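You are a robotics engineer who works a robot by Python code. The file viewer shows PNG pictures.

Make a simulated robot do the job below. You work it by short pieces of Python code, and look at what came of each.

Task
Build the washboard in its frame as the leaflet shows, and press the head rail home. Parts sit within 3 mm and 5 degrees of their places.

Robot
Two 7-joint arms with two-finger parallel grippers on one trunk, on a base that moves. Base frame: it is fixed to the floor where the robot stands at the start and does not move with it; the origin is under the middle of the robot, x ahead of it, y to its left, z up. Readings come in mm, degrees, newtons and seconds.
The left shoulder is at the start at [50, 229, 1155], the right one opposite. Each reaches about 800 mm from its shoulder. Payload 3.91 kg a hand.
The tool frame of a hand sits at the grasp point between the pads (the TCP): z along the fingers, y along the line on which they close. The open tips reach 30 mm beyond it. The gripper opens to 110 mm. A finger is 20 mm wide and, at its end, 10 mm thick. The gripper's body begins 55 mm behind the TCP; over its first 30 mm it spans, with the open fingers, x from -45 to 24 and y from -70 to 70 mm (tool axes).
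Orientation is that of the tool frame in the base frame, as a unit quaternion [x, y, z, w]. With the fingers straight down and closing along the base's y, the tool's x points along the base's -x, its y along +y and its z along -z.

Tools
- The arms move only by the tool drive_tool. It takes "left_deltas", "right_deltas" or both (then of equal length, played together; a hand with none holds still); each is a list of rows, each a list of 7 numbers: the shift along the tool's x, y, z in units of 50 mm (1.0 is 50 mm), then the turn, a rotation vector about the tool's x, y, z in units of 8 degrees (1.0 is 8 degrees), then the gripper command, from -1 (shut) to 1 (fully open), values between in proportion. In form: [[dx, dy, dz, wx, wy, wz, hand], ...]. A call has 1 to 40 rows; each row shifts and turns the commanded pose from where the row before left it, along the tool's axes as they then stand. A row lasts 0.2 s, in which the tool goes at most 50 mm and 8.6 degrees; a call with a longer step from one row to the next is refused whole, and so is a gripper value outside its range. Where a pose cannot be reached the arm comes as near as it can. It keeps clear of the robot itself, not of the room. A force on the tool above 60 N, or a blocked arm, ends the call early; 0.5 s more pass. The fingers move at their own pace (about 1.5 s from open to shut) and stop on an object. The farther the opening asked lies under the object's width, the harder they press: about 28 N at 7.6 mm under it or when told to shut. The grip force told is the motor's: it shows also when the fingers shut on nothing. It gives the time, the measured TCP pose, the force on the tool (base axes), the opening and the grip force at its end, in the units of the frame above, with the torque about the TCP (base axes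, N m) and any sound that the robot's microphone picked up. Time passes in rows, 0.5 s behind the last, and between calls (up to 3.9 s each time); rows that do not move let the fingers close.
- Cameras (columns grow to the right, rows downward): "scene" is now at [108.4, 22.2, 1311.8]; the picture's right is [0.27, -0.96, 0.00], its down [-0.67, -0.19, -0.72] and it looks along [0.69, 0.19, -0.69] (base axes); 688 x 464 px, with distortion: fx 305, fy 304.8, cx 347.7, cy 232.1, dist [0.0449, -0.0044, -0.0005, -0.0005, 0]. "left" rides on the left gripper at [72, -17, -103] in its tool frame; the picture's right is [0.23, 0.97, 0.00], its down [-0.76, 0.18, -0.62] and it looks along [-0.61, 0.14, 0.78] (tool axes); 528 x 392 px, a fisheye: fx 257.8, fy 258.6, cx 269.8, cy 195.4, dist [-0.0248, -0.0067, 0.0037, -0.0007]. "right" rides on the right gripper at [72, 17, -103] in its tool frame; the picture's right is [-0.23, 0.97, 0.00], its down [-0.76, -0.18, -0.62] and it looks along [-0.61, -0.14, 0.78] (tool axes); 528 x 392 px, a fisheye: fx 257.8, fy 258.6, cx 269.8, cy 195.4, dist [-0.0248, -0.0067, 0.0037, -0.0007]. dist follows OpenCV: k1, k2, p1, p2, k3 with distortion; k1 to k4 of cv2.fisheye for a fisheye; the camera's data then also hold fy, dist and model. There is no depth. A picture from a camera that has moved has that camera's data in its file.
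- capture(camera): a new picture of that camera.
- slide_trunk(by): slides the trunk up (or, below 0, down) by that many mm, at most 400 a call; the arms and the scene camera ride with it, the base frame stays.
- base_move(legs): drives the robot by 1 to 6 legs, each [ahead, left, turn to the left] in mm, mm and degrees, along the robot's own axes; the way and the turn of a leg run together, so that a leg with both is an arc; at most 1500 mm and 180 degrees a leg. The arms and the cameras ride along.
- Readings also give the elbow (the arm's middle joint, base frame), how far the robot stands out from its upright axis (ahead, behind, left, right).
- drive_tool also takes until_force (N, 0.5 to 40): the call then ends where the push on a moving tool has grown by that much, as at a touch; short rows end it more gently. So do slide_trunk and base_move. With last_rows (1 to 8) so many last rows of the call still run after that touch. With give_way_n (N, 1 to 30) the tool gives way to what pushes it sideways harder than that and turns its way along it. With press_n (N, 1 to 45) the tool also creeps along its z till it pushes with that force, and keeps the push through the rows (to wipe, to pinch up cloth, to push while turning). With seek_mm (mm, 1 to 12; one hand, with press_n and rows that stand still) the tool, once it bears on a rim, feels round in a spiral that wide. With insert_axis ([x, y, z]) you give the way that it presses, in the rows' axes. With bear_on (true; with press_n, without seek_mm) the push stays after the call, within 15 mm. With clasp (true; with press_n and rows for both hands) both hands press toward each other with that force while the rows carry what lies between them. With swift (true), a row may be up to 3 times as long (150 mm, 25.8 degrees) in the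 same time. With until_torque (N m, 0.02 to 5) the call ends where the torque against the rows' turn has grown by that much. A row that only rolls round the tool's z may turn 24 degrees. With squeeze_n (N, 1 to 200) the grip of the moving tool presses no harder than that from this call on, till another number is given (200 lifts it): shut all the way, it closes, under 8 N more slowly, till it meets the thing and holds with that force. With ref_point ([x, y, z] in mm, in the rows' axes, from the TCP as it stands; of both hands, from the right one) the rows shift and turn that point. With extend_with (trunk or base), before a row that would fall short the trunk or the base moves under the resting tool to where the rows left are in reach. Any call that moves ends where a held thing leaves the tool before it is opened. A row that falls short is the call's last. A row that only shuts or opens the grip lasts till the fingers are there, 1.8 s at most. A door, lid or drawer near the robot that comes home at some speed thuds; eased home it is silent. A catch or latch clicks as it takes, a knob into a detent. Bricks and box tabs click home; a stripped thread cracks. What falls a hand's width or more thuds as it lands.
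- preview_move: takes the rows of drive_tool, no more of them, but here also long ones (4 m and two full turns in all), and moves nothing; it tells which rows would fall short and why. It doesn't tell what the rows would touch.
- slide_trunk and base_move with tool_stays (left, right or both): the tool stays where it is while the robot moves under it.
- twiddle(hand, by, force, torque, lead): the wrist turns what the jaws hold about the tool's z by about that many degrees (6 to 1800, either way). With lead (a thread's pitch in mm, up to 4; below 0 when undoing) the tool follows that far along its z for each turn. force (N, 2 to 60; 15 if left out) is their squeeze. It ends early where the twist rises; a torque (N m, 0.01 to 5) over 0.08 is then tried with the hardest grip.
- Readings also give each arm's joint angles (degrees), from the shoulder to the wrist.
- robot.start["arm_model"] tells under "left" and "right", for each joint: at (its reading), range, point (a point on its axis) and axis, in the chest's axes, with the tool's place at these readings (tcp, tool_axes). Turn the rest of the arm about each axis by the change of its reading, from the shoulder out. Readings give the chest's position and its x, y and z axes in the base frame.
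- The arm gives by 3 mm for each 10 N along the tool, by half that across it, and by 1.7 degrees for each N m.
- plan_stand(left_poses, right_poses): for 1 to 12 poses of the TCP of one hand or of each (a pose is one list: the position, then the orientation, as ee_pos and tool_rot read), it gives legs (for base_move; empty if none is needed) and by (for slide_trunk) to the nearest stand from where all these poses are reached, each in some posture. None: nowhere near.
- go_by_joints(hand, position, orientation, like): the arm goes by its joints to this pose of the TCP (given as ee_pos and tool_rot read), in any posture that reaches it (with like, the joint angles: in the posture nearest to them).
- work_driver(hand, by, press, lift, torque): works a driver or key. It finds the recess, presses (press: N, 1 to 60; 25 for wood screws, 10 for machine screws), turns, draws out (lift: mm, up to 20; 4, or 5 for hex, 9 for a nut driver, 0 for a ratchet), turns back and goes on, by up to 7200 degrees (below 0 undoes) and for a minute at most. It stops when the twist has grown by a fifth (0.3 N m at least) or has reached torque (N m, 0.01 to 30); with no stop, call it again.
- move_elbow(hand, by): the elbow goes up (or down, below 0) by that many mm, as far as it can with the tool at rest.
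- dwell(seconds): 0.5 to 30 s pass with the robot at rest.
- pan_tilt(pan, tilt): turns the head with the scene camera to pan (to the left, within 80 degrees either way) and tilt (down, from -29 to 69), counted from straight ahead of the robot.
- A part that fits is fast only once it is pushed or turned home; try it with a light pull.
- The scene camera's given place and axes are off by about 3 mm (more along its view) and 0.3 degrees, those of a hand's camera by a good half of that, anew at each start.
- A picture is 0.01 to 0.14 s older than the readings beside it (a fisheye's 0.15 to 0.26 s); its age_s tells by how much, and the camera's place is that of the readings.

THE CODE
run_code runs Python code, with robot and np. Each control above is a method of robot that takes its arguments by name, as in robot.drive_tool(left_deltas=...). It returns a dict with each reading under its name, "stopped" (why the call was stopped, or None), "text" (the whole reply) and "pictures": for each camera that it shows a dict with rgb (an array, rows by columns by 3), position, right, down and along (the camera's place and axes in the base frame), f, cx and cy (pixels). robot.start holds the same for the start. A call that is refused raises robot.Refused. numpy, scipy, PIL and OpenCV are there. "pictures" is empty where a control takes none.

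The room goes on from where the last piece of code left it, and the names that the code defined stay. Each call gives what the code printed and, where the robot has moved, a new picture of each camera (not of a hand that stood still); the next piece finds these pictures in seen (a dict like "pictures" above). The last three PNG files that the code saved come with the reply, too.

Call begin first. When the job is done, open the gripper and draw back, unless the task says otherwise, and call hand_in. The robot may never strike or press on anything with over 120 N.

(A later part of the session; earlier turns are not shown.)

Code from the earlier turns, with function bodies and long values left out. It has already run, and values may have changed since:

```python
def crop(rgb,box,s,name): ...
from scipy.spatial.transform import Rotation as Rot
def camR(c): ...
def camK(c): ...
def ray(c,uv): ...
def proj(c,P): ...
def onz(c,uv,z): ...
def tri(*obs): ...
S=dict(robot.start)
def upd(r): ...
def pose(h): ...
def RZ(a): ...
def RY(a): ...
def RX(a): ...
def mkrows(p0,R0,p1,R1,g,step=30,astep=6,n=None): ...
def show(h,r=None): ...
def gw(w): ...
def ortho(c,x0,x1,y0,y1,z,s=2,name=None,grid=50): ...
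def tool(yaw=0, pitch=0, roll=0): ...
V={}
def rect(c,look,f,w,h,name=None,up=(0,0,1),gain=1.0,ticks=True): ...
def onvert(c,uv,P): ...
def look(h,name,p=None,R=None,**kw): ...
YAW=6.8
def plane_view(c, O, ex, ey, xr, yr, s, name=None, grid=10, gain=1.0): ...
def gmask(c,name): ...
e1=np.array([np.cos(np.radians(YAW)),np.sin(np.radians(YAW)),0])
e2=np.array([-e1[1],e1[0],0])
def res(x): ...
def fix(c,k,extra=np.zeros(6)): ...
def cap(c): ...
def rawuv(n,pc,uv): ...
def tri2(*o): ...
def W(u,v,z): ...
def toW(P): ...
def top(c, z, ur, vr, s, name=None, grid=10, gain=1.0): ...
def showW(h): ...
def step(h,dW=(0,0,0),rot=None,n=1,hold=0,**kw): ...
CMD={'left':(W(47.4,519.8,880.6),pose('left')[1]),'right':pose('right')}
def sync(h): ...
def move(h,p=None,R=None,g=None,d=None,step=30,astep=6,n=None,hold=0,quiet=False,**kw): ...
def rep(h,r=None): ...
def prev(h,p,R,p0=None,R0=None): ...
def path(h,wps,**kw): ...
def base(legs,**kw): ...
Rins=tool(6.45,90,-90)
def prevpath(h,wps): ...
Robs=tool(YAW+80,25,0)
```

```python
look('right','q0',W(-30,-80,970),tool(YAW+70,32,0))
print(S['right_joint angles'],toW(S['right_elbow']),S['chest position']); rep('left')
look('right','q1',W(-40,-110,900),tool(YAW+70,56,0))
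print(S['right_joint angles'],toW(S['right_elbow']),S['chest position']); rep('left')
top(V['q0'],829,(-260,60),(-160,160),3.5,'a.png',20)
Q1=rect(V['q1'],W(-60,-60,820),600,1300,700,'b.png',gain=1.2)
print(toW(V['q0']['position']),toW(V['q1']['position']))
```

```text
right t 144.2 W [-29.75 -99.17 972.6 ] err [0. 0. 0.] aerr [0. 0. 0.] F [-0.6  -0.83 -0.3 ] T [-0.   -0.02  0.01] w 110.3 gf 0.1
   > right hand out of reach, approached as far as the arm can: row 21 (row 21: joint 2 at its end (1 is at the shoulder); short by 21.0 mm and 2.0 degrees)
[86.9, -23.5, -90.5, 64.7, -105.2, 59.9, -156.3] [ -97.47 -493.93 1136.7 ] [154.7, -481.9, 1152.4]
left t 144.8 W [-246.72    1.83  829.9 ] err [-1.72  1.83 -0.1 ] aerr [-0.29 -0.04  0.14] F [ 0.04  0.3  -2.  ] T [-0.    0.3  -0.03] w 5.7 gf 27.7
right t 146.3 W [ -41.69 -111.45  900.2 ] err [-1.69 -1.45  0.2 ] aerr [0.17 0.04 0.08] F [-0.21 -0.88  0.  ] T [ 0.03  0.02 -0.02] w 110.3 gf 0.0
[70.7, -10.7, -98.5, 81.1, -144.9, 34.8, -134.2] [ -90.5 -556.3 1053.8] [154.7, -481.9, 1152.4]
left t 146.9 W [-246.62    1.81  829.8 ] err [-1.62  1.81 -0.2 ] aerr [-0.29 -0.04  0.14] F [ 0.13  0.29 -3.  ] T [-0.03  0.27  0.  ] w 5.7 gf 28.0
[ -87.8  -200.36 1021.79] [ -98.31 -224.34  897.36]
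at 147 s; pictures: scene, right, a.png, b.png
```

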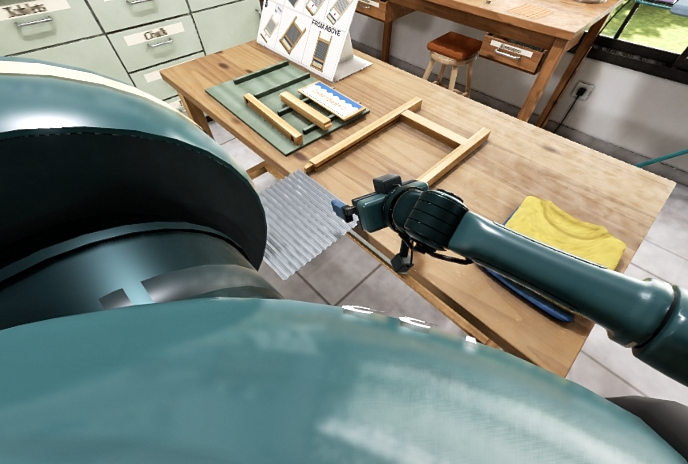

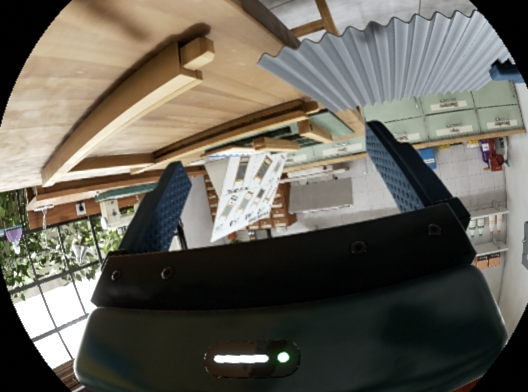

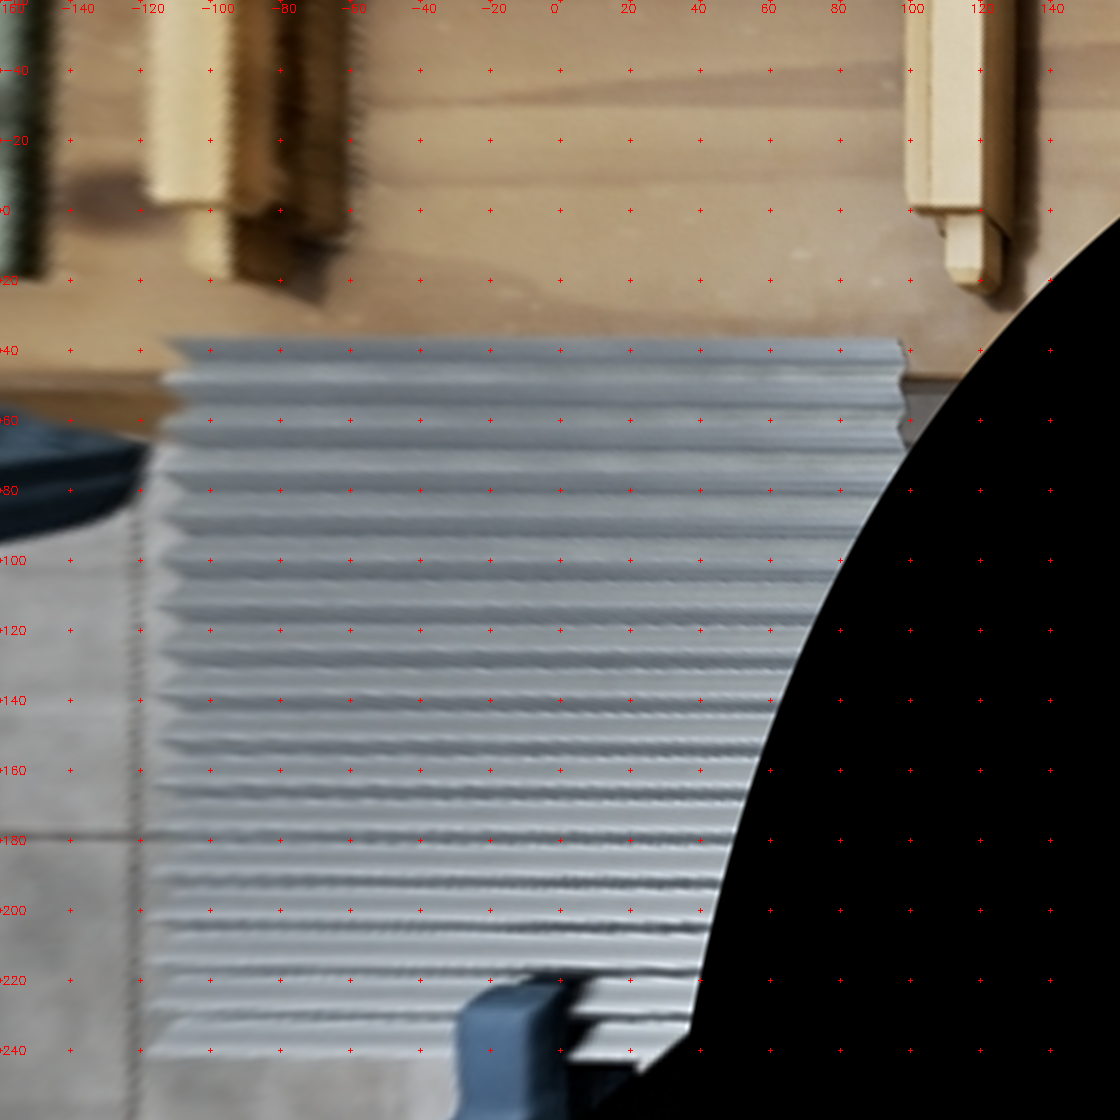

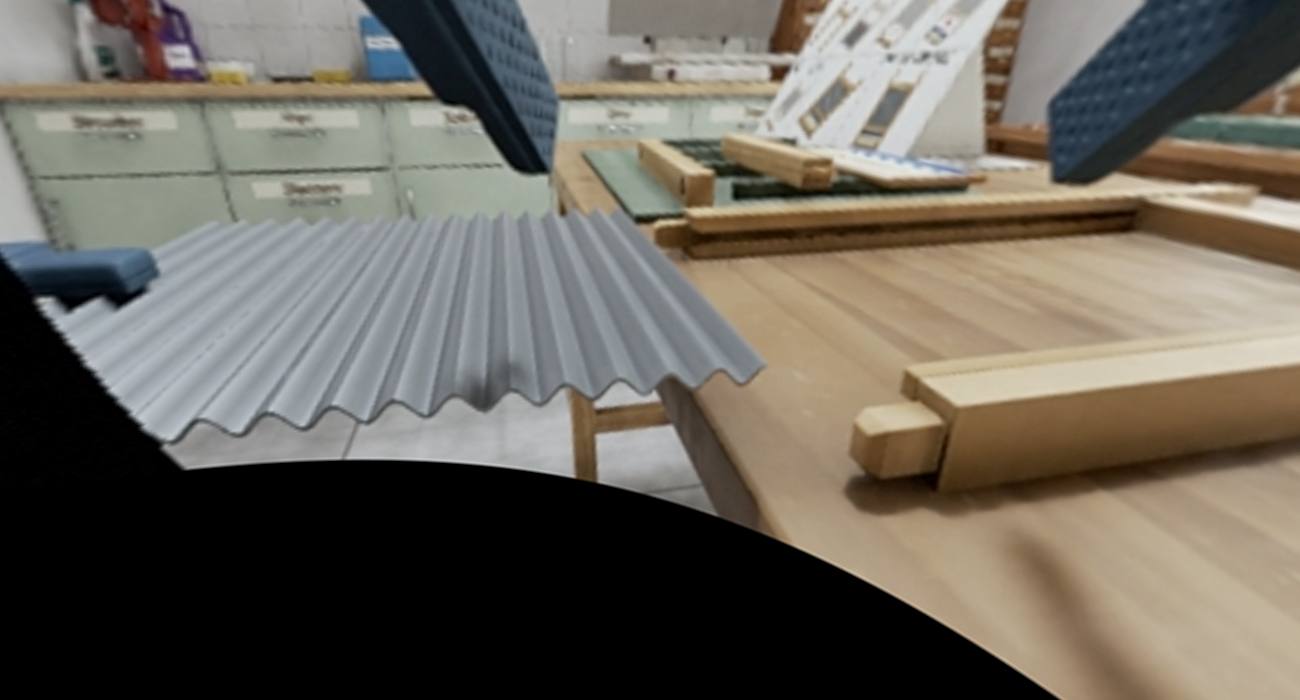

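```python
def tp(c,z,ur,vr,s,px): return (c,tuple(proj(c,W(ur[1]-px[1]/s,vr[1]-px[0]/s,z))))
T=lambda px: tp(V['q0'],829,(-260,60),(-160,160),3.5,px)
for n,a,b in [('sheet FR',(898,339),(767,365)),('sheet FL',(161,339),(620,210)),('RO',(982,207),(956,407)),('RI',(909,207),(903,369)),('LI',(232,200),(689,220)),('LO',(149,200),(684,208))]:
    P,e=tri(T(a),(Q1,b)); print(n,toW(P),e)
# right edge crests and troughs on the vertical plane of the edge
def onplane(c,uv,P0,n):
    d=ray(c,uv);o=c['position'];return o+d*((P0-o)@n)/(d@n)
P,_=tri(T((898,339)),(Q1,(767,365)))
for uv in [(767,365),(744,384),(720,371),(694,389),(670,376),(644,393),(620,381),(594,398),(567,385),(540,403),(512,390),(485,409),(456,397),(425,417),(397,402),(365,421),(335,408),(303,428),(270,414),(240,435),(205,420),(172,442)]:
    print(toW(onplane(Q1,uv,P,e2)),end=';')
```

```text
sheet FR [-37.44 -96.87 829.86] [0.5, 1.6]
sheet FL [-36.28 117.65 826.76] [0.0, 0.0]
RO [   2.74 -118.42  824.33] [0.4, 1.6]
RI [  2.77 -97.03 824.24] [0.4, 1.4]
LI [  4.08 105.71 821.55] [1.6, 4.1]
LO [  4.48 124.71 824.66] [0.3, 0.7]
[-37.88 -96.87 829.94];[-43.79 -96.87 825.16];[-50.51 -96.87 829.66];[-57.2  -96.87 825.35];[-63.52 -96.87 829.76];[-70.12 -96.87 825.81];[-76.07 -96.87 829.86];[-82.57 -96.87 825.97];[-88.87 -96.87 830.31];[-95.52 -96.87 826.26];[-101.66  -96.87  830.53];[-108.24  -96.87  826.29];[-114.25  -96.87  830.26];[-121.65  -96.87  825.95];[-126.94  -96.87  830.58];[-134.38  -96.87  826.64];[-139.78  -96.87  830.72];[-147.13  -96.87  826.62];[-152.68  -96.87  830.93];[-159.59  -96.87  826.61];[-165.06  -96.87  831.14];[-172.46  -96.87  826.75];
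at 147 s; pictures: none, as the robot has not moved
```

```python
Rins=RZ(-0.25)*Rot.from_rotvec(e1*np.radians(0.4))*Rot.from_rotvec(e2*np.radians(-0.4))*tool(6.45,90,-90)
move('left',W(-237,-4.7,812.5),Rins,step=4)
look('right','q2')
look('right','q3',W(-30,-95,940),tool(YAW+70,36,0))
rep('left')
Q2=rect(V['q2'],W(-20,-40,815),1000,1300,700,'b.png',gain=1.2)
top(V['q3'],816,(-200,200),(-160,160),3,'a.png',20);
```

```text
left t 148.3 W [-237.9    -2.75  813.3 ] err [-0.9   1.95  0.8 ] aerr [-0.04 -0.25  0.28] F [-0.33 -0.26 -2.2 ] T [-0.01  0.27  0.  ] w 5.7 gf 28.6
right t 150.0 W [-31.1  -96.09 939.5 ] err [-1.1  -1.09 -0.5 ] aerr [-0.24  0.25  0.29] F [ 0.36 -0.35  0.6 ] T [-0.01 -0.02  0.  ] w 110.3 gf 0.0
left t 150.6 W [-237.81   -2.86  813.3 ] err [-0.81  1.84  0.8 ] aerr [ 0.09 -0.03 -0.06] F [ 0.26  0.47 -1.9 ] T [0.02 0.3  0.01] w 5.7 gf 27.9
at 151 s; pictures: scene, right, left, b.png, a.png
```

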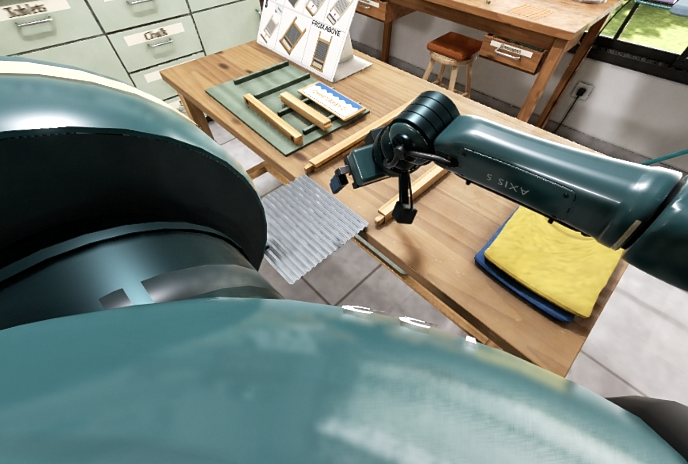

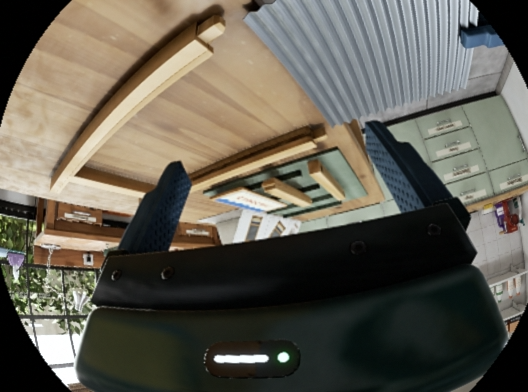

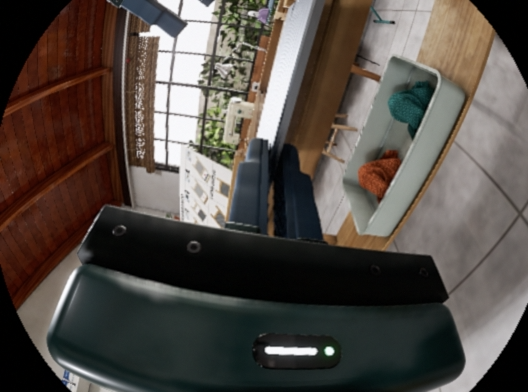

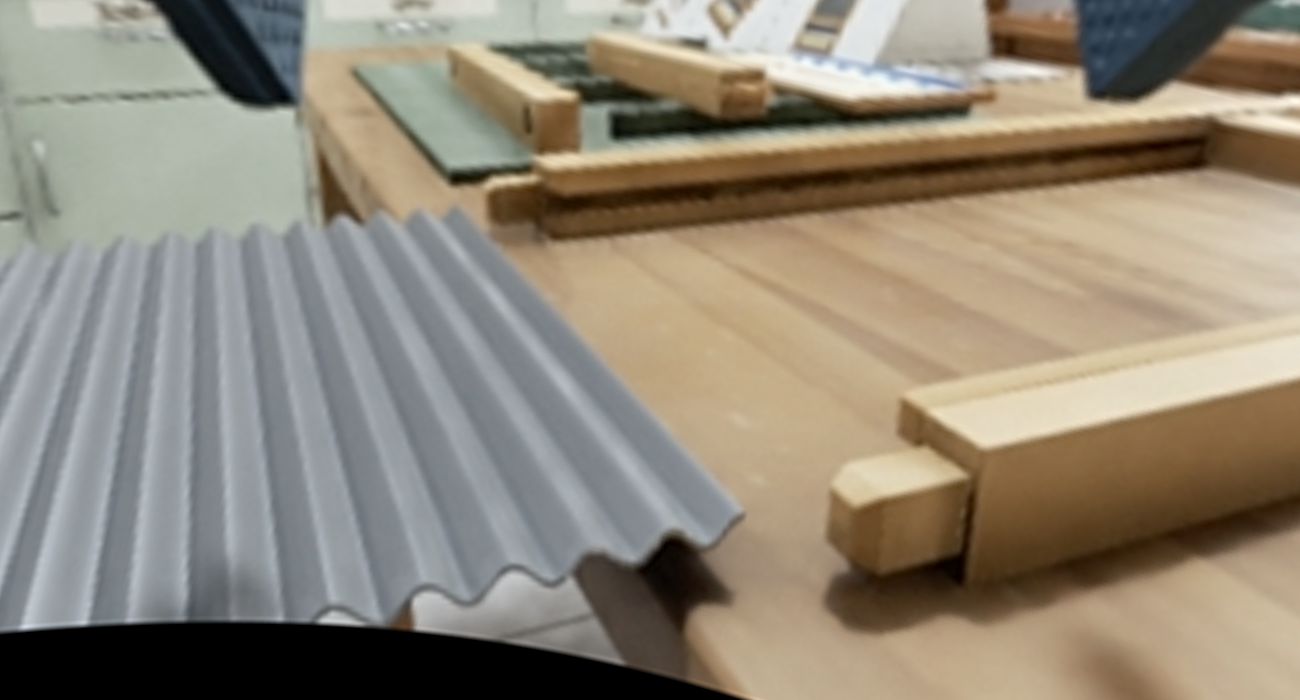

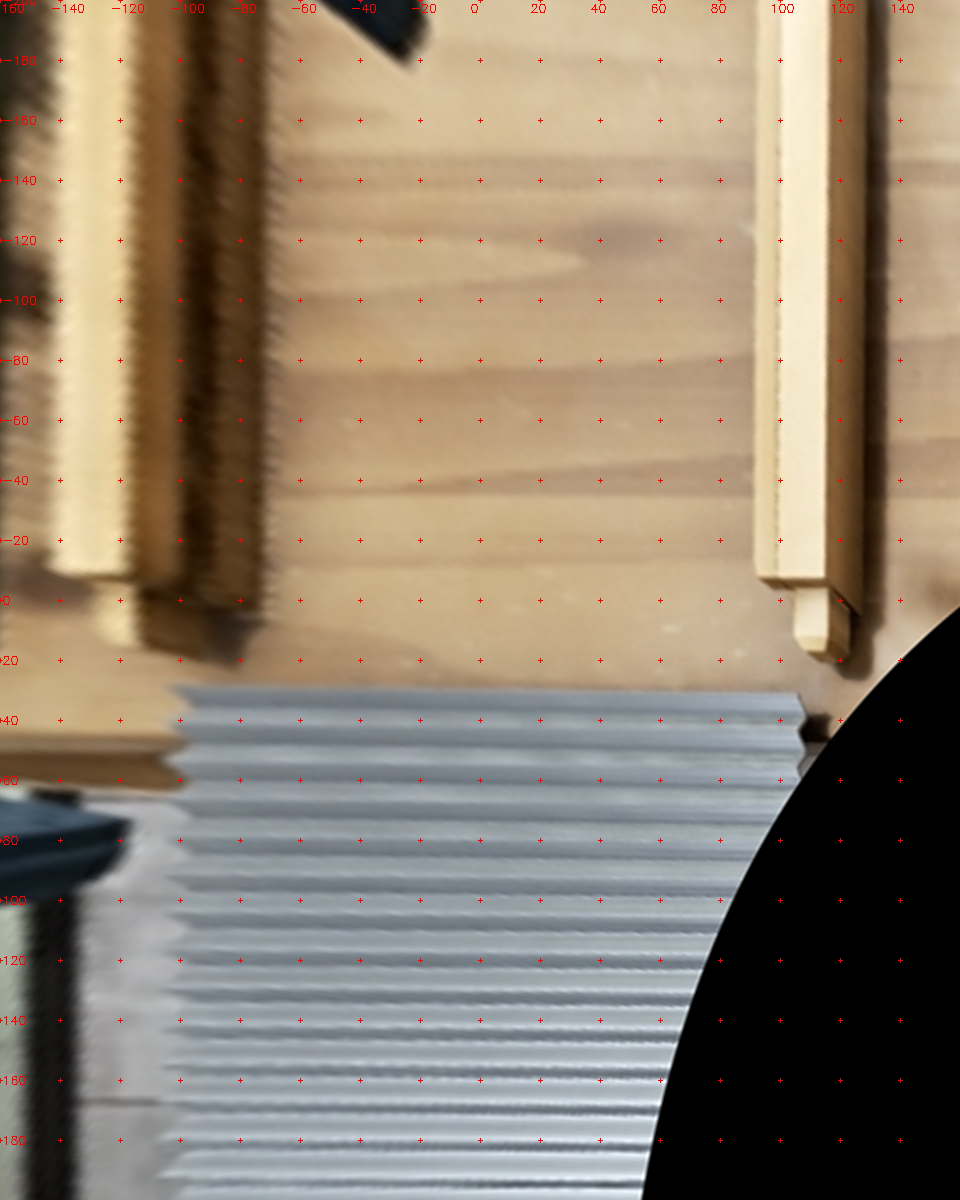

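```python
T=lambda px: tp(V['q3'],816,(-200,200),(-160,160),3,px)
for n,a,b in [('sheet FR',(797,692),(745,514)),('sheet FL',(170,685),(459,207)),('RO',(826,579),(984,449)),('RI',(756,576),(900,397)),('LI',(131,574),(545,170)),('LO',(50,570),(533,157)),('RObot',(861,614),(965,583)),('LIbot',(256,611),(551,239))]:
    P,e=tri(T(a),(Q2,b)); print(n,toW(P),e)
```

```text
sheet FR [ -29.73 -103.06  811.97] [0.6, 2.9]
sheet FL [-27.14 110.36 812.23] [0.1, 0.4]
RO [   1.32 -120.28  825.69] [0.4, 2.2]
RI [  3.02 -97.25 824.18] [0.5, 2.5]
LI [  2.47 100.54 824.45] [1.1, 4.3]
LO [  5.21 127.45 823.66] [0.3, 1.1]
RObot [   2.51 -119.47  800.45] [0.7, 3.8]
LIbot [  3.78 102.96 799.36] [0.6, 2.5]
at 151 s; pictures: none, as the robot has not moved
```

```python
Rins=RZ(0.2)*Rins
move('left',W(-237,-6.1,814.6),Rins,step=2)
look('right','q4',W(-20,-105,905),tool(YAW+70,50,0))
move('left',d=(24,0,0),step=2,until_force=2.5)
look('right','q5')
Q5=rect(V['q5'],W(0,-40,815),1000,1300,800,'b.png',gain=1.2)
```

```text
left t 151.3 W [-237.77   -5.08  814.7 ] err [-0.77  1.02  0.1 ] aerr [ 0.27  0.01 -0.21] F [-0.72 -0.12 -3.  ] T [-0.01  0.26  0.03] w 5.7 gf 28.0
right t 152.3 W [ -22.11 -106.83  904.7 ] err [-2.11 -1.83 -0.3 ] aerr [ 0.11  0.01 -0.13] F [0.57 0.54 0.2 ] T [-0.02 -0.01  0.04] w 110.3 gf 0.0
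left t 155.7 W [-214.76   -5.51  815.3 ] err [-1.76  0.59  0.7 ] aerr [-0.13  0.1   0.08] F [-0.11 -0.09 -3.  ] T [-0.    0.24 -0.02] w 5.7 gf 28.1
at 156 s; pictures: scene, right, left, b.png
```

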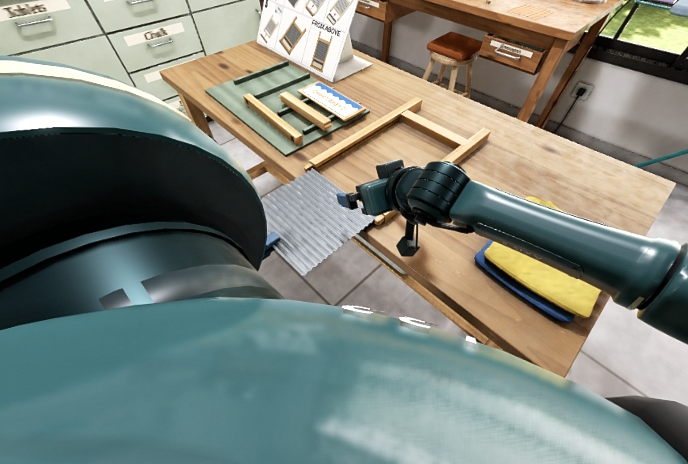

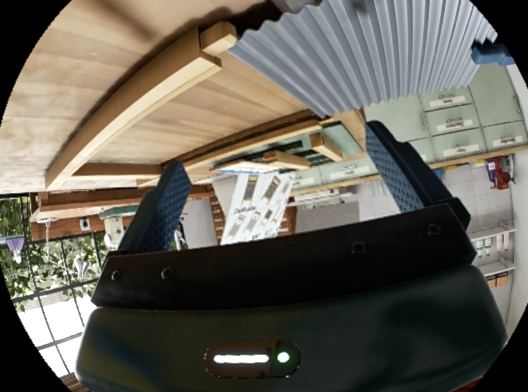

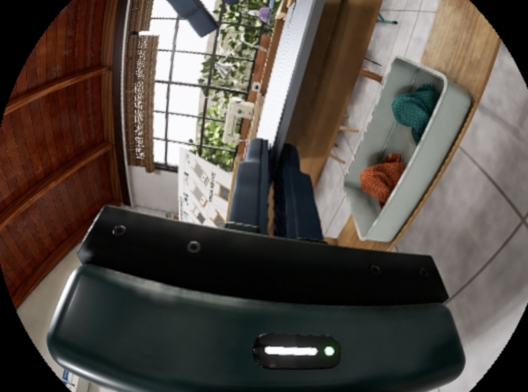

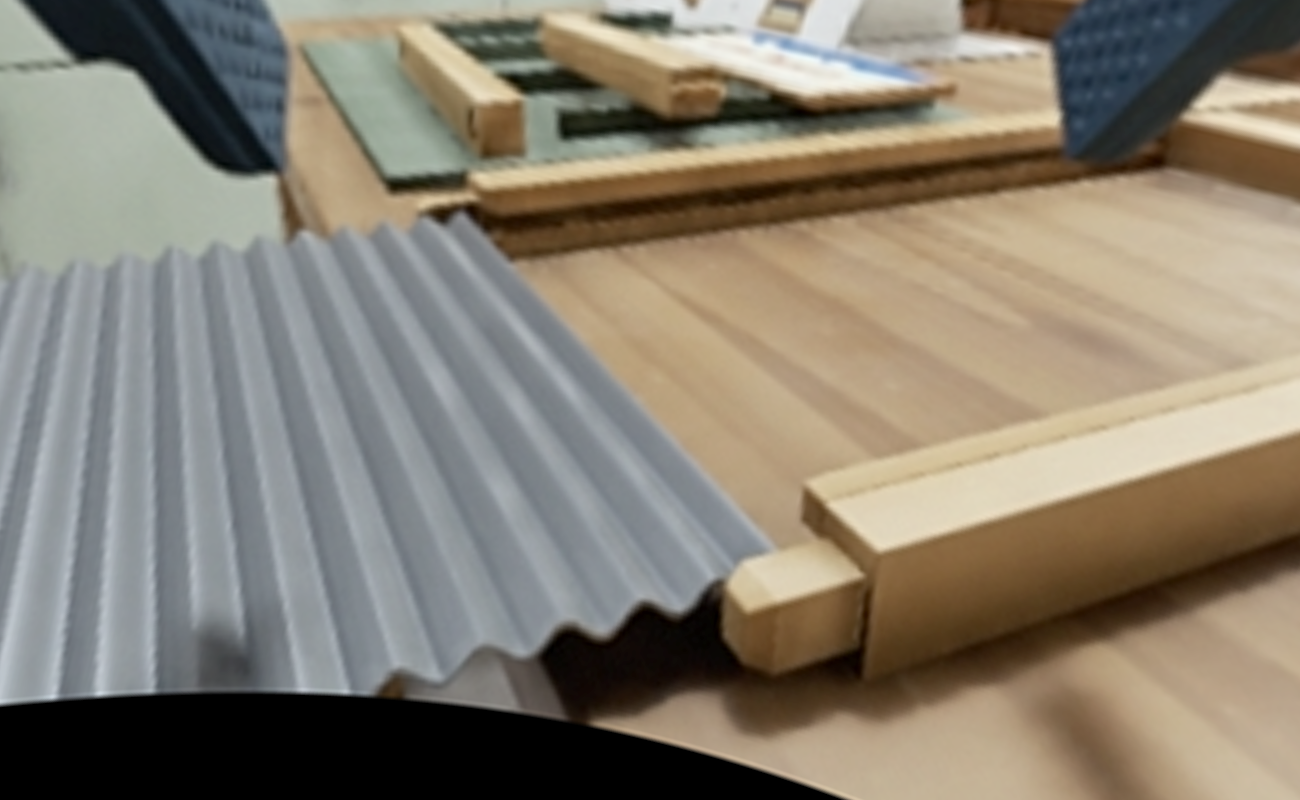

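```python
move('left',d=(30,-0.2,0),step=2,until_force=2.5)
look('right','q6')
Q6=rect(V['q6'],W(0,-40,815),1000,1300,800,'b.png',gain=1.2); rep('left')
```

```text
left t 159.9 W [-184.19   -5.83  814.4 ] err [-1.19  0.47 -0.2 ] aerr [-0.14 -0.02  0.19] F [-0.38 -0.66 -3.6 ] T [-0.13  0.46  0.04] w 5.7 gf 27.9
left t 160.5 W [-184.17   -5.73  814.5 ] err [-1.17  0.57 -0.1 ] aerr [-0.14 -0.02  0.19] F [-0.09  0.11 -2.9 ] T [-0.09  0.5   0.05] w 5.7 gf 28.3
at 161 s; pictures: scene, left, b.png
```

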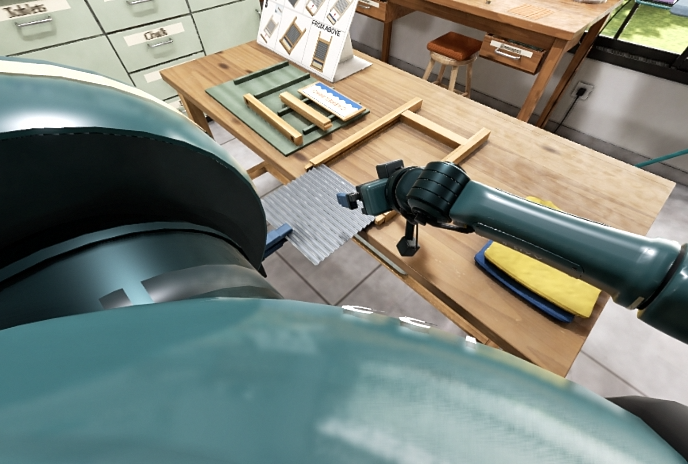

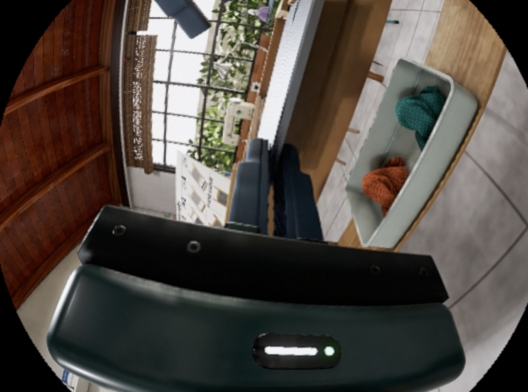

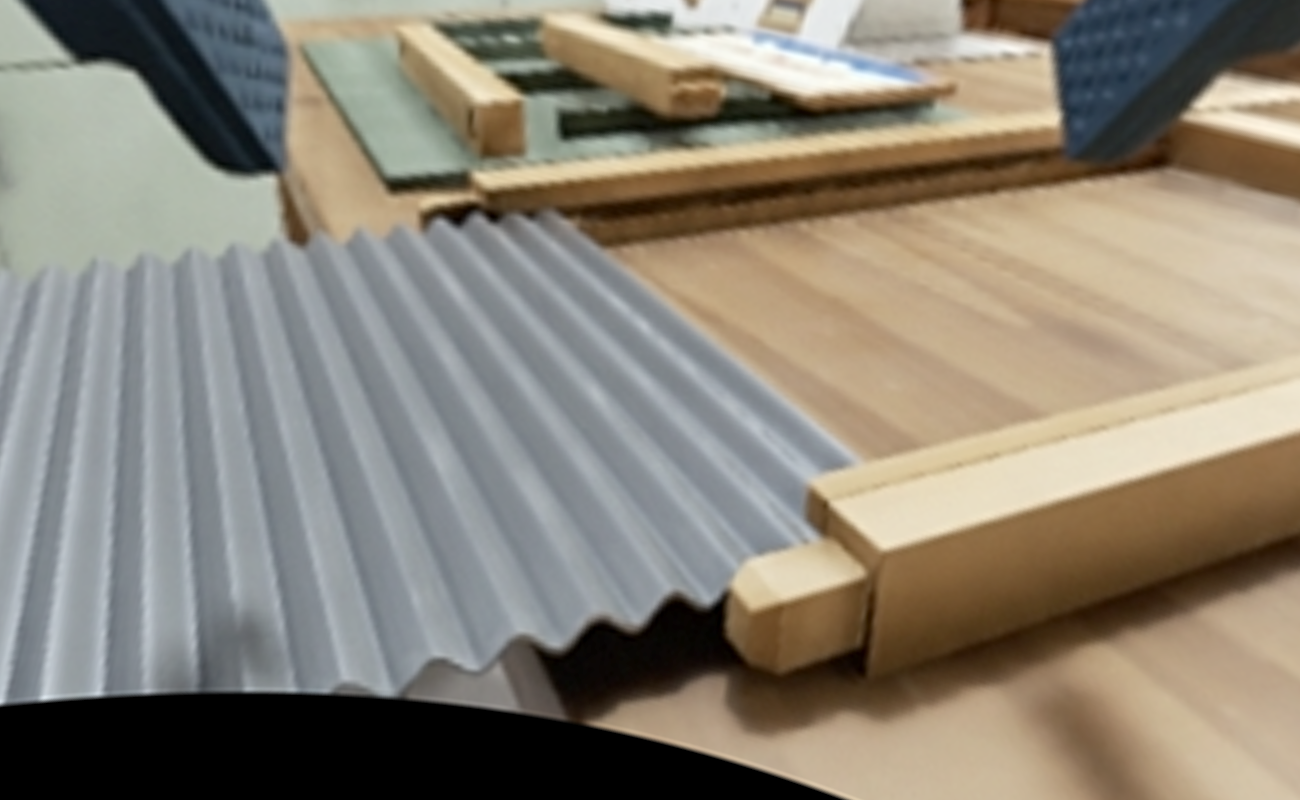

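```python
Rins=Rot.from_rotvec(e1*np.radians(-0.25))*Rins
move('left',R=Rins,d=(0,0,-0.9),n=2,hold=4)
move('left',d=(35,-0.2,0),step=2.5,until_force=2.5,hold=3)
look('right','q6')
Q6=rect(V['q6'],W(0,-40,815),1000,1300,800,'b.png',gain=1.2); rep('left')
```

```text
left t 161.8 W [-184.17   -5.73  814.5 ] err [-1.17  0.57  0.8 ] aerr [ 0.11 -0.02  0.19] F [-0.82 -0.1  -4.  ] T [-0.12  0.45  0.01] w 5.7 gf 27.6
left t 165.6 W [-149.47   -6.05  814.7 ] err [-1.47  0.45  1.  ] aerr [0.06 0.04 0.14] F [-0.47  0.26 -4.3 ] T [-0.14  0.46  0.03] w 5.7 gf 27.7
left t 166.2 W [-149.46   -5.95  814.7 ] err [-1.46  0.55  1.  ] aerr [0.06 0.04 0.14] F [-0.29  0.94 -3.7 ] T [-0.13  0.48  0.07] w 5.7 gf 27.9
at 166 s; pictures: scene, left, b.png
```

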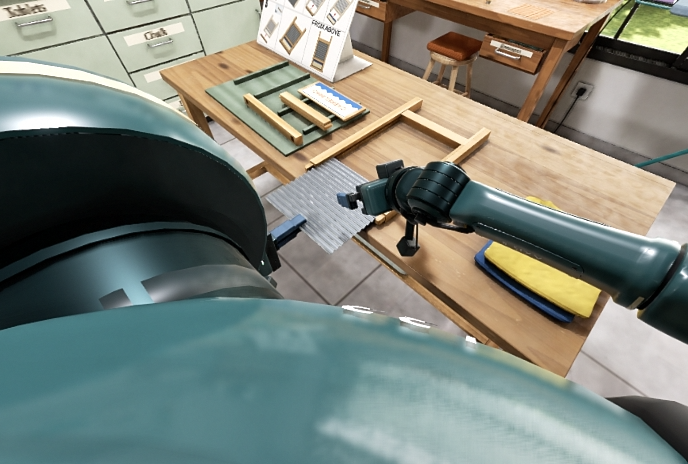

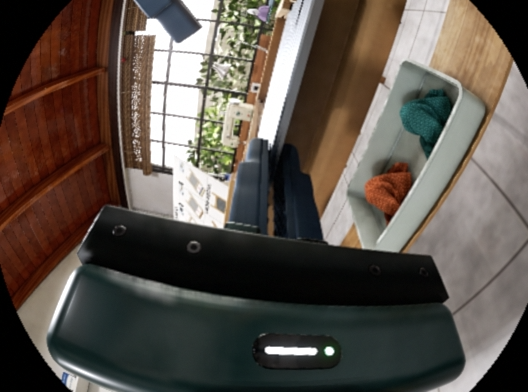

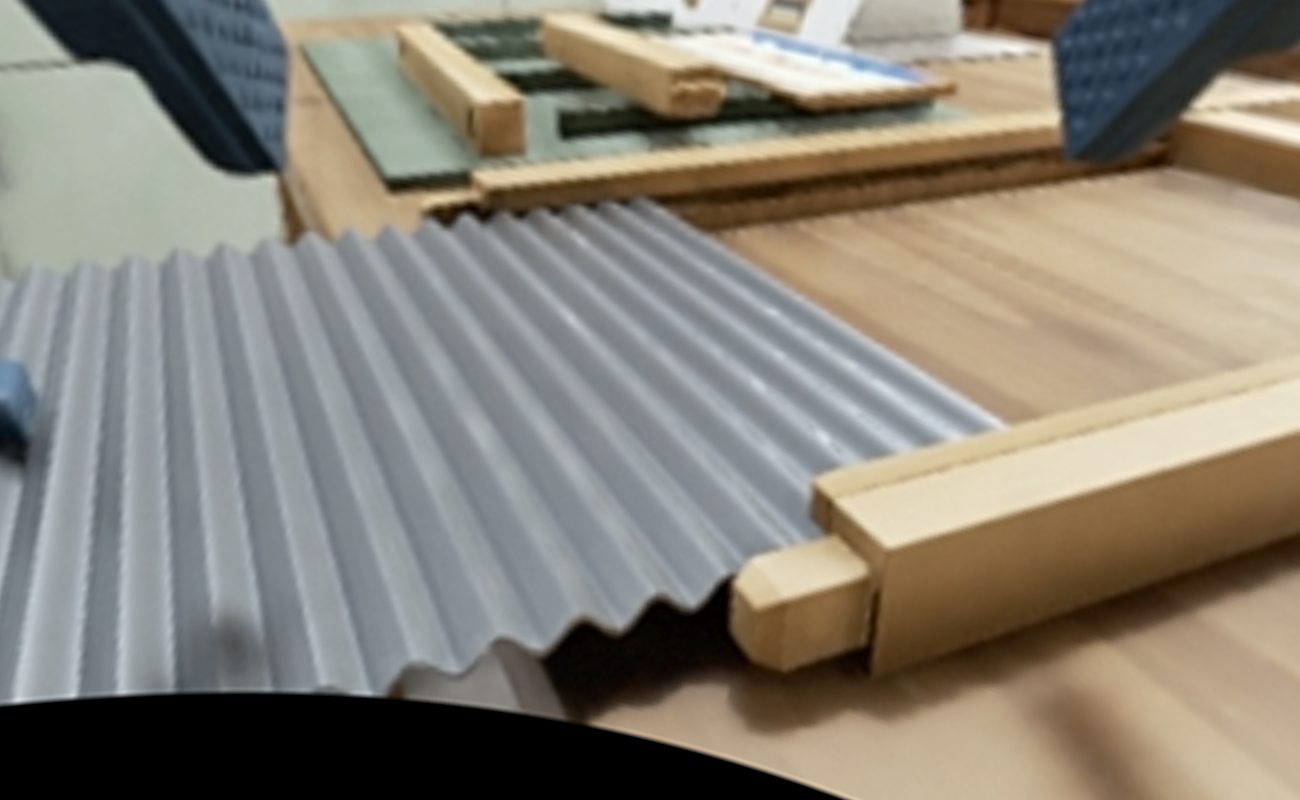

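```python
move('left',d=(10,0,-1.5),n=4,hold=4,until_force=2.5)
move('left',d=(30,-0.2,0),step=2.5,until_force=2.5,hold=3)
move('left',W(-79,toW(CMD['left'][0])[1]-0.15,CMD['left'][0][2]),step=2.5,until_force=2.5,hold=3)
look('right','q6')
Q6=rect(V['q6'],W(0,-40,815),1000,1300,800,'b.png',gain=1.2); rep('left')
```

```text
left t 168.0 W [-137.77   -4.22  813.6 ] err [0.23 2.28 1.4 ] aerr [ 0.1  -0.13  0.08] F [ 0.   0.  -4.1] T [-0.11  0.4   0.01] w 5.7 gf 28.3
left t 171.4 W [-108.43   -7.31  812.2 ] err [-0.43 -0.61  0.  ] aerr [-0.23  0.    0.08] F [ 0.81  0.91 -3.4 ] T [-0.02  0.29  0.  ] w 5.7 gf 27.8
left t 174.6 W [-81.46  -5.8  814.  ] err [-2.46  1.05  1.8 ] aerr [-0.23  0.    0.08] F [-0.13  0.62 -2.8 ] T [0.01 0.27 0.02] w 5.7 gf 27.9
left t 175.2 W [-81.46  -5.8  814.  ] err [-2.46  1.05  1.8 ] aerr [-0.23  0.    0.08] F [-0.74 -0.31 -2.5 ] T [0.02 0.29 0.01] w 5.7 gf 28.5
at 175 s; pictures: scene, left, b.png
```

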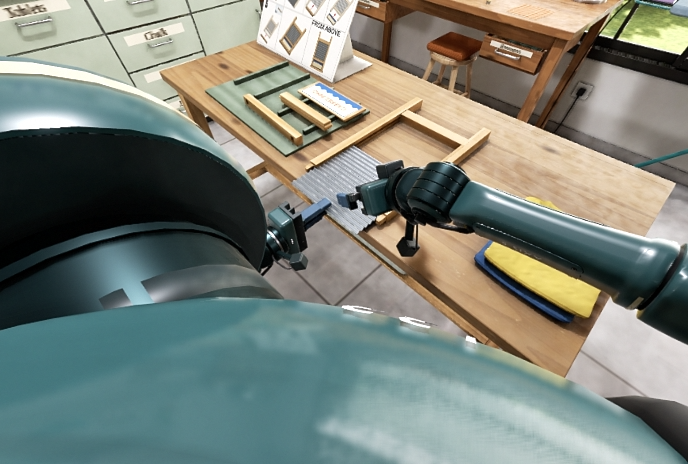

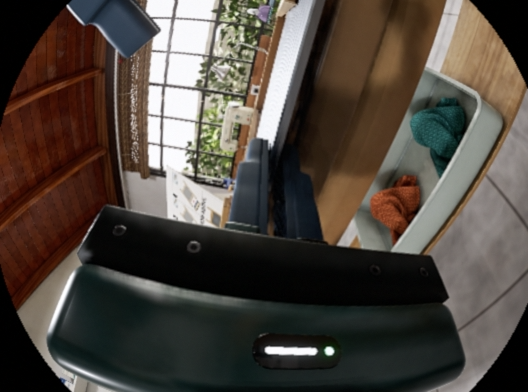

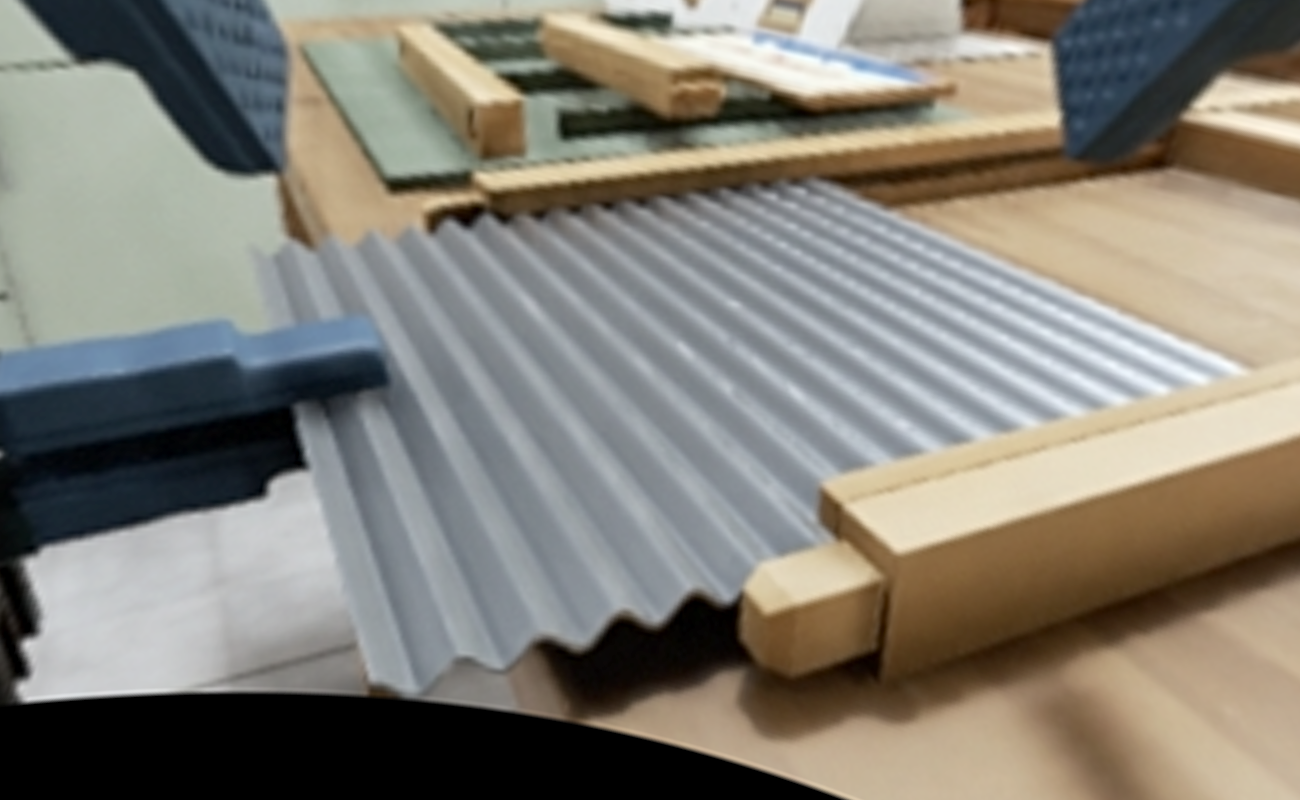

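```python
p,R=CMD['left']
path('left',[(p,R,gw(w)) for w in (8,12,18,24,24)])
move('left',d=(-45,0,0),step=5)
look('right','q7')
Q6=rect(V['q7'],W(0,-40,815),1000,1300,800,'b.png',gain=1.2)
```

```text
left t 177.4 W [-81.72  -6.27 813.9 ] err [-2.72  0.58  1.7 ] aerr [-0.17  0.06  0.14] F [-0.6   0.07  0.3 ] T [-0.02  0.   -0.02] w 24.3 gf 0.1
left t 179.7 W [-125.07   -5.83  812.5 ] err [-1.07  1.02  0.3 ] aerr [-0.17  0.06  0.14] F [ 0.08 -0.21  0.4 ] T [-0.01 -0.02  0.  ] w 24.3 gf 0.1
at 180 s; pictures: scene, left, b.png
```

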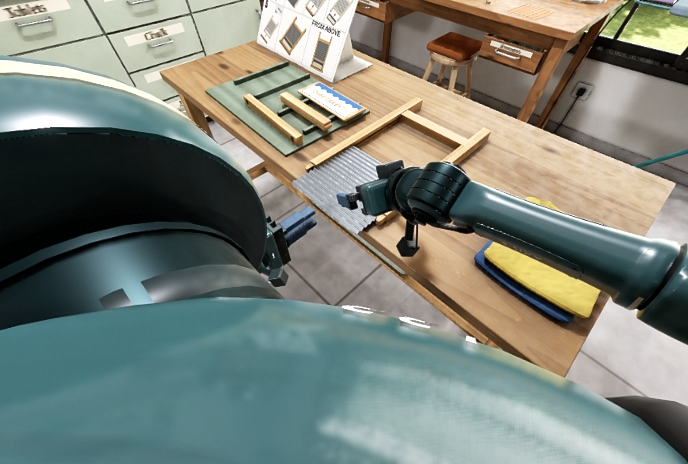

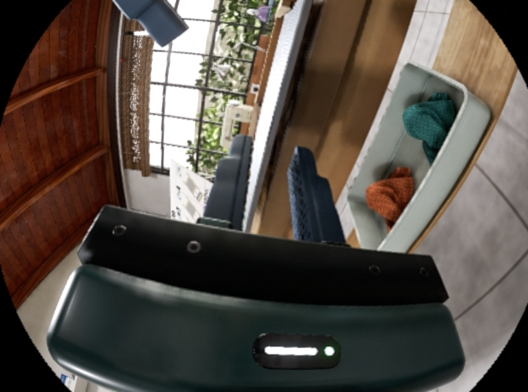

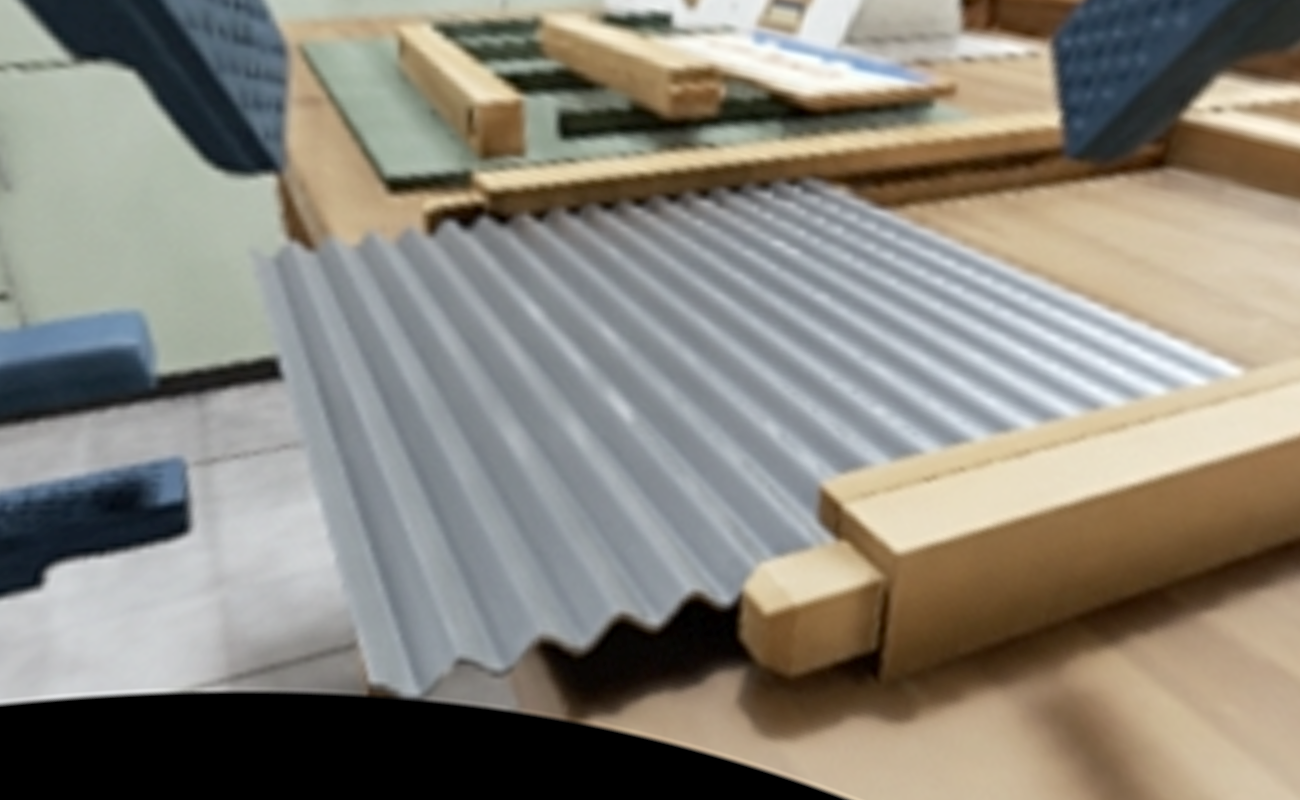

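```python
move('right',W(-20,-200,1000),tool(YAW+50,35,0))
move('right',W(0,-620,1020),tool(YAW,20,0))
move('left',W(-125,0,960),step=20)
prevpath('left',[(W(-40,-20,1000),tool(YAW,30,0))])
print(S['left_joint angles'],S['right_joint angles'])
```

```text
right t 181.8 W [ -21.07 -200.31  999.9 ] err [-1.07 -0.31 -0.1 ] aerr [0.07 0.09 0.07] F [ 0.06 -0.31 -0.9 ] T [ 0.04 -0.01  0.01] w 110.3 gf 0.0
right t 185.2 W [  -0.96 -622.87 1017.3 ] err [-0.96 -2.87 -2.7 ] aerr [0.27 0.02 0.23] F [-0.11 -0.09 -0.1 ] T [0.   0.02 0.04] w 110.3 gf 0.0
left t 187.2 W [-126.92    0.63  960.3 ] err [-1.92  0.63  0.3 ] aerr [-0.16  0.17  0.02] F [-0.22 -0.98 -0.2 ] T [0.03 0.02 0.01] w 24.3 gf 0.0
14 every row is in reach
[-56.4, 17.3, 38.6, 135.8, 132.8, -12.1, -2.3] [96.9, 59.5, -88.1, 126.4, -100.8, 86.2, -113.0]
at 187 s; pictures: scene, right, left
```

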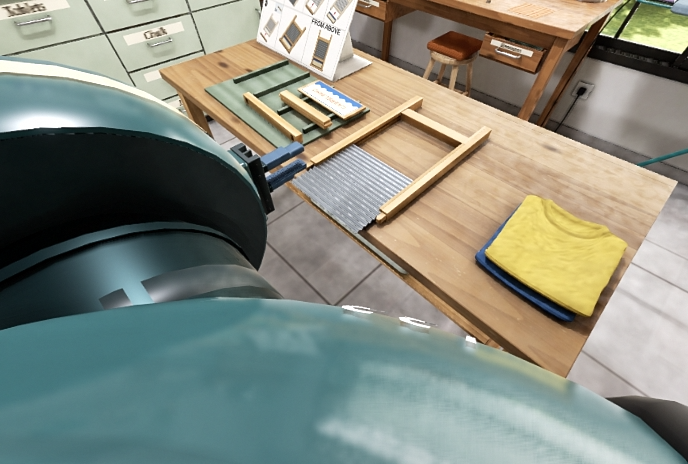

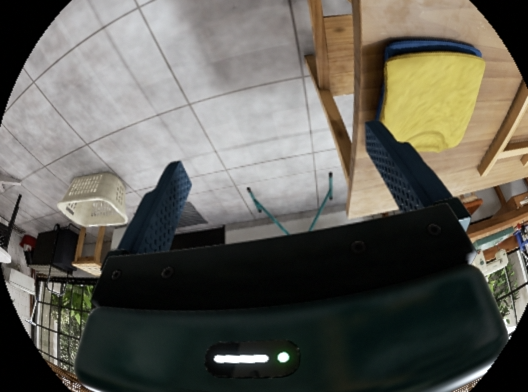

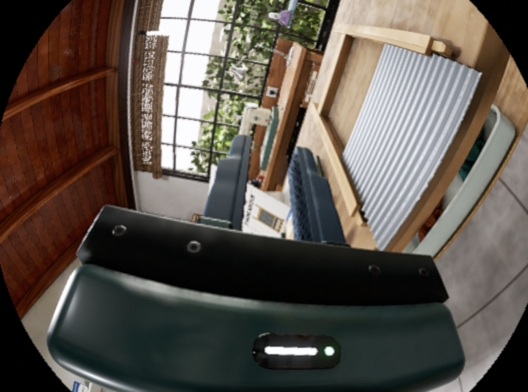

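```python
move('left',W(-50,-60,1010),tool(YAW,20,0),g=gw(70))
print(S['left_joint angles'],toW(S['left_elbow']))
base([[0,440,0],[50,0,0]])
upd(robot.pan_tilt(pan=8,tilt=50))
print(S['left_joint angles'],toW(S['left_elbow']))
```

```text
left t 191.4 W [ -52.59  -58.48 1009.3 ] err [-2.59  1.52 -0.7 ] aerr [-0.15 -0.18 -0.07] F [-0.61  0.78 -0.1 ] T [ 0.    0.   -0.04] w 69.6 gf 0.0
[-44.5, 91.8, 52.8, 131.9, 82.8, -80.7, 44.1] [-348.91  133.85 1159.5 ]
robot [146.3, -34.5, 7.0] chestW [-375.62   39.05 1148.7 ] out [445.0, 295.0, 602.0, 544.0] stop None
left t 196.6 W [  -6.03  386.94 1009.8 ] err [0. 0. 0.] aerr [0. 0. 0.] F [-0.17 -0.58  0.7 ] T [ 0.    0.01 -0.05] w 69.6 gf 0.1
right t 196.6 W [  47.19 -175.22 1017.  ] err [0. 0. 0.] aerr [0. 0. 0.] F [ 0.65  0.43 -0.5 ] T [-0.01  0.01 -0.03] w 110.3 gf 0.0
[-44.5, 91.9, 52.8, 131.9, 82.8, -80.7, 44.2] [-303.72  577.83 1160.4 ]
at 198 s; pictures: scene, right, left
```

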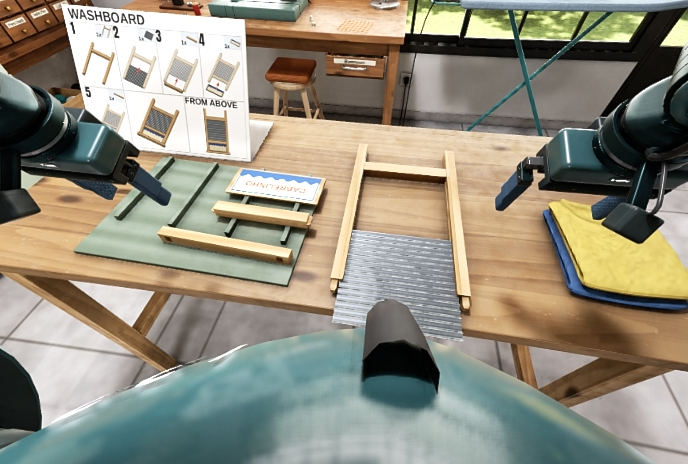

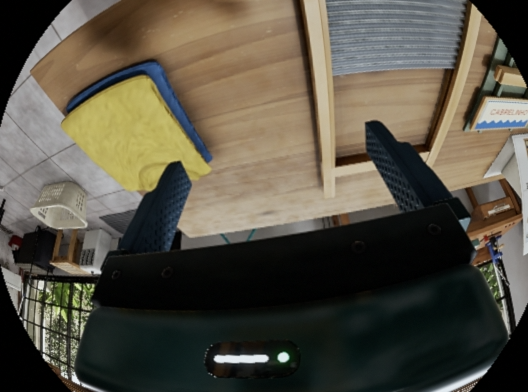

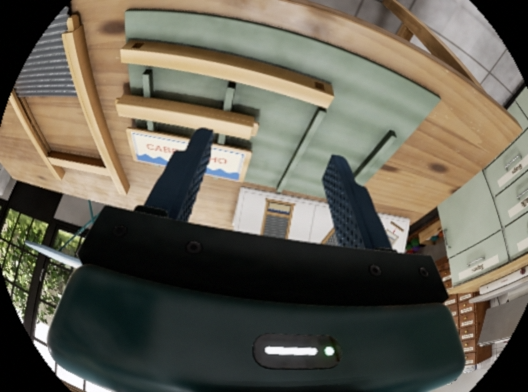

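```python
Rpush=tool(6.45,10,0)
prevpath('left',[(W(-105,0,950),Rpush),(W(-105,0,836),Rpush),(W(95,0,836),Rpush)])
upd(robot.dwell(seconds=0.5)); s6=cap('scene')
top(s6,826.7,(-100,440),(-160,160),2,'a.png',20);
```

```text
17 left hand would fall short: row 6, 7, 8, 9, 10, 11, 12, 15, 16, 17 (row 6: joint 1, 2 at its end (1 is at the shoulder); short by 11.0 mm and 0.0 degrees; another posture of the arm reaches the last pose; with extend_with the robot looks for a place from which the rows are in reach)
at 199 s; pictures: scene, a.png
```

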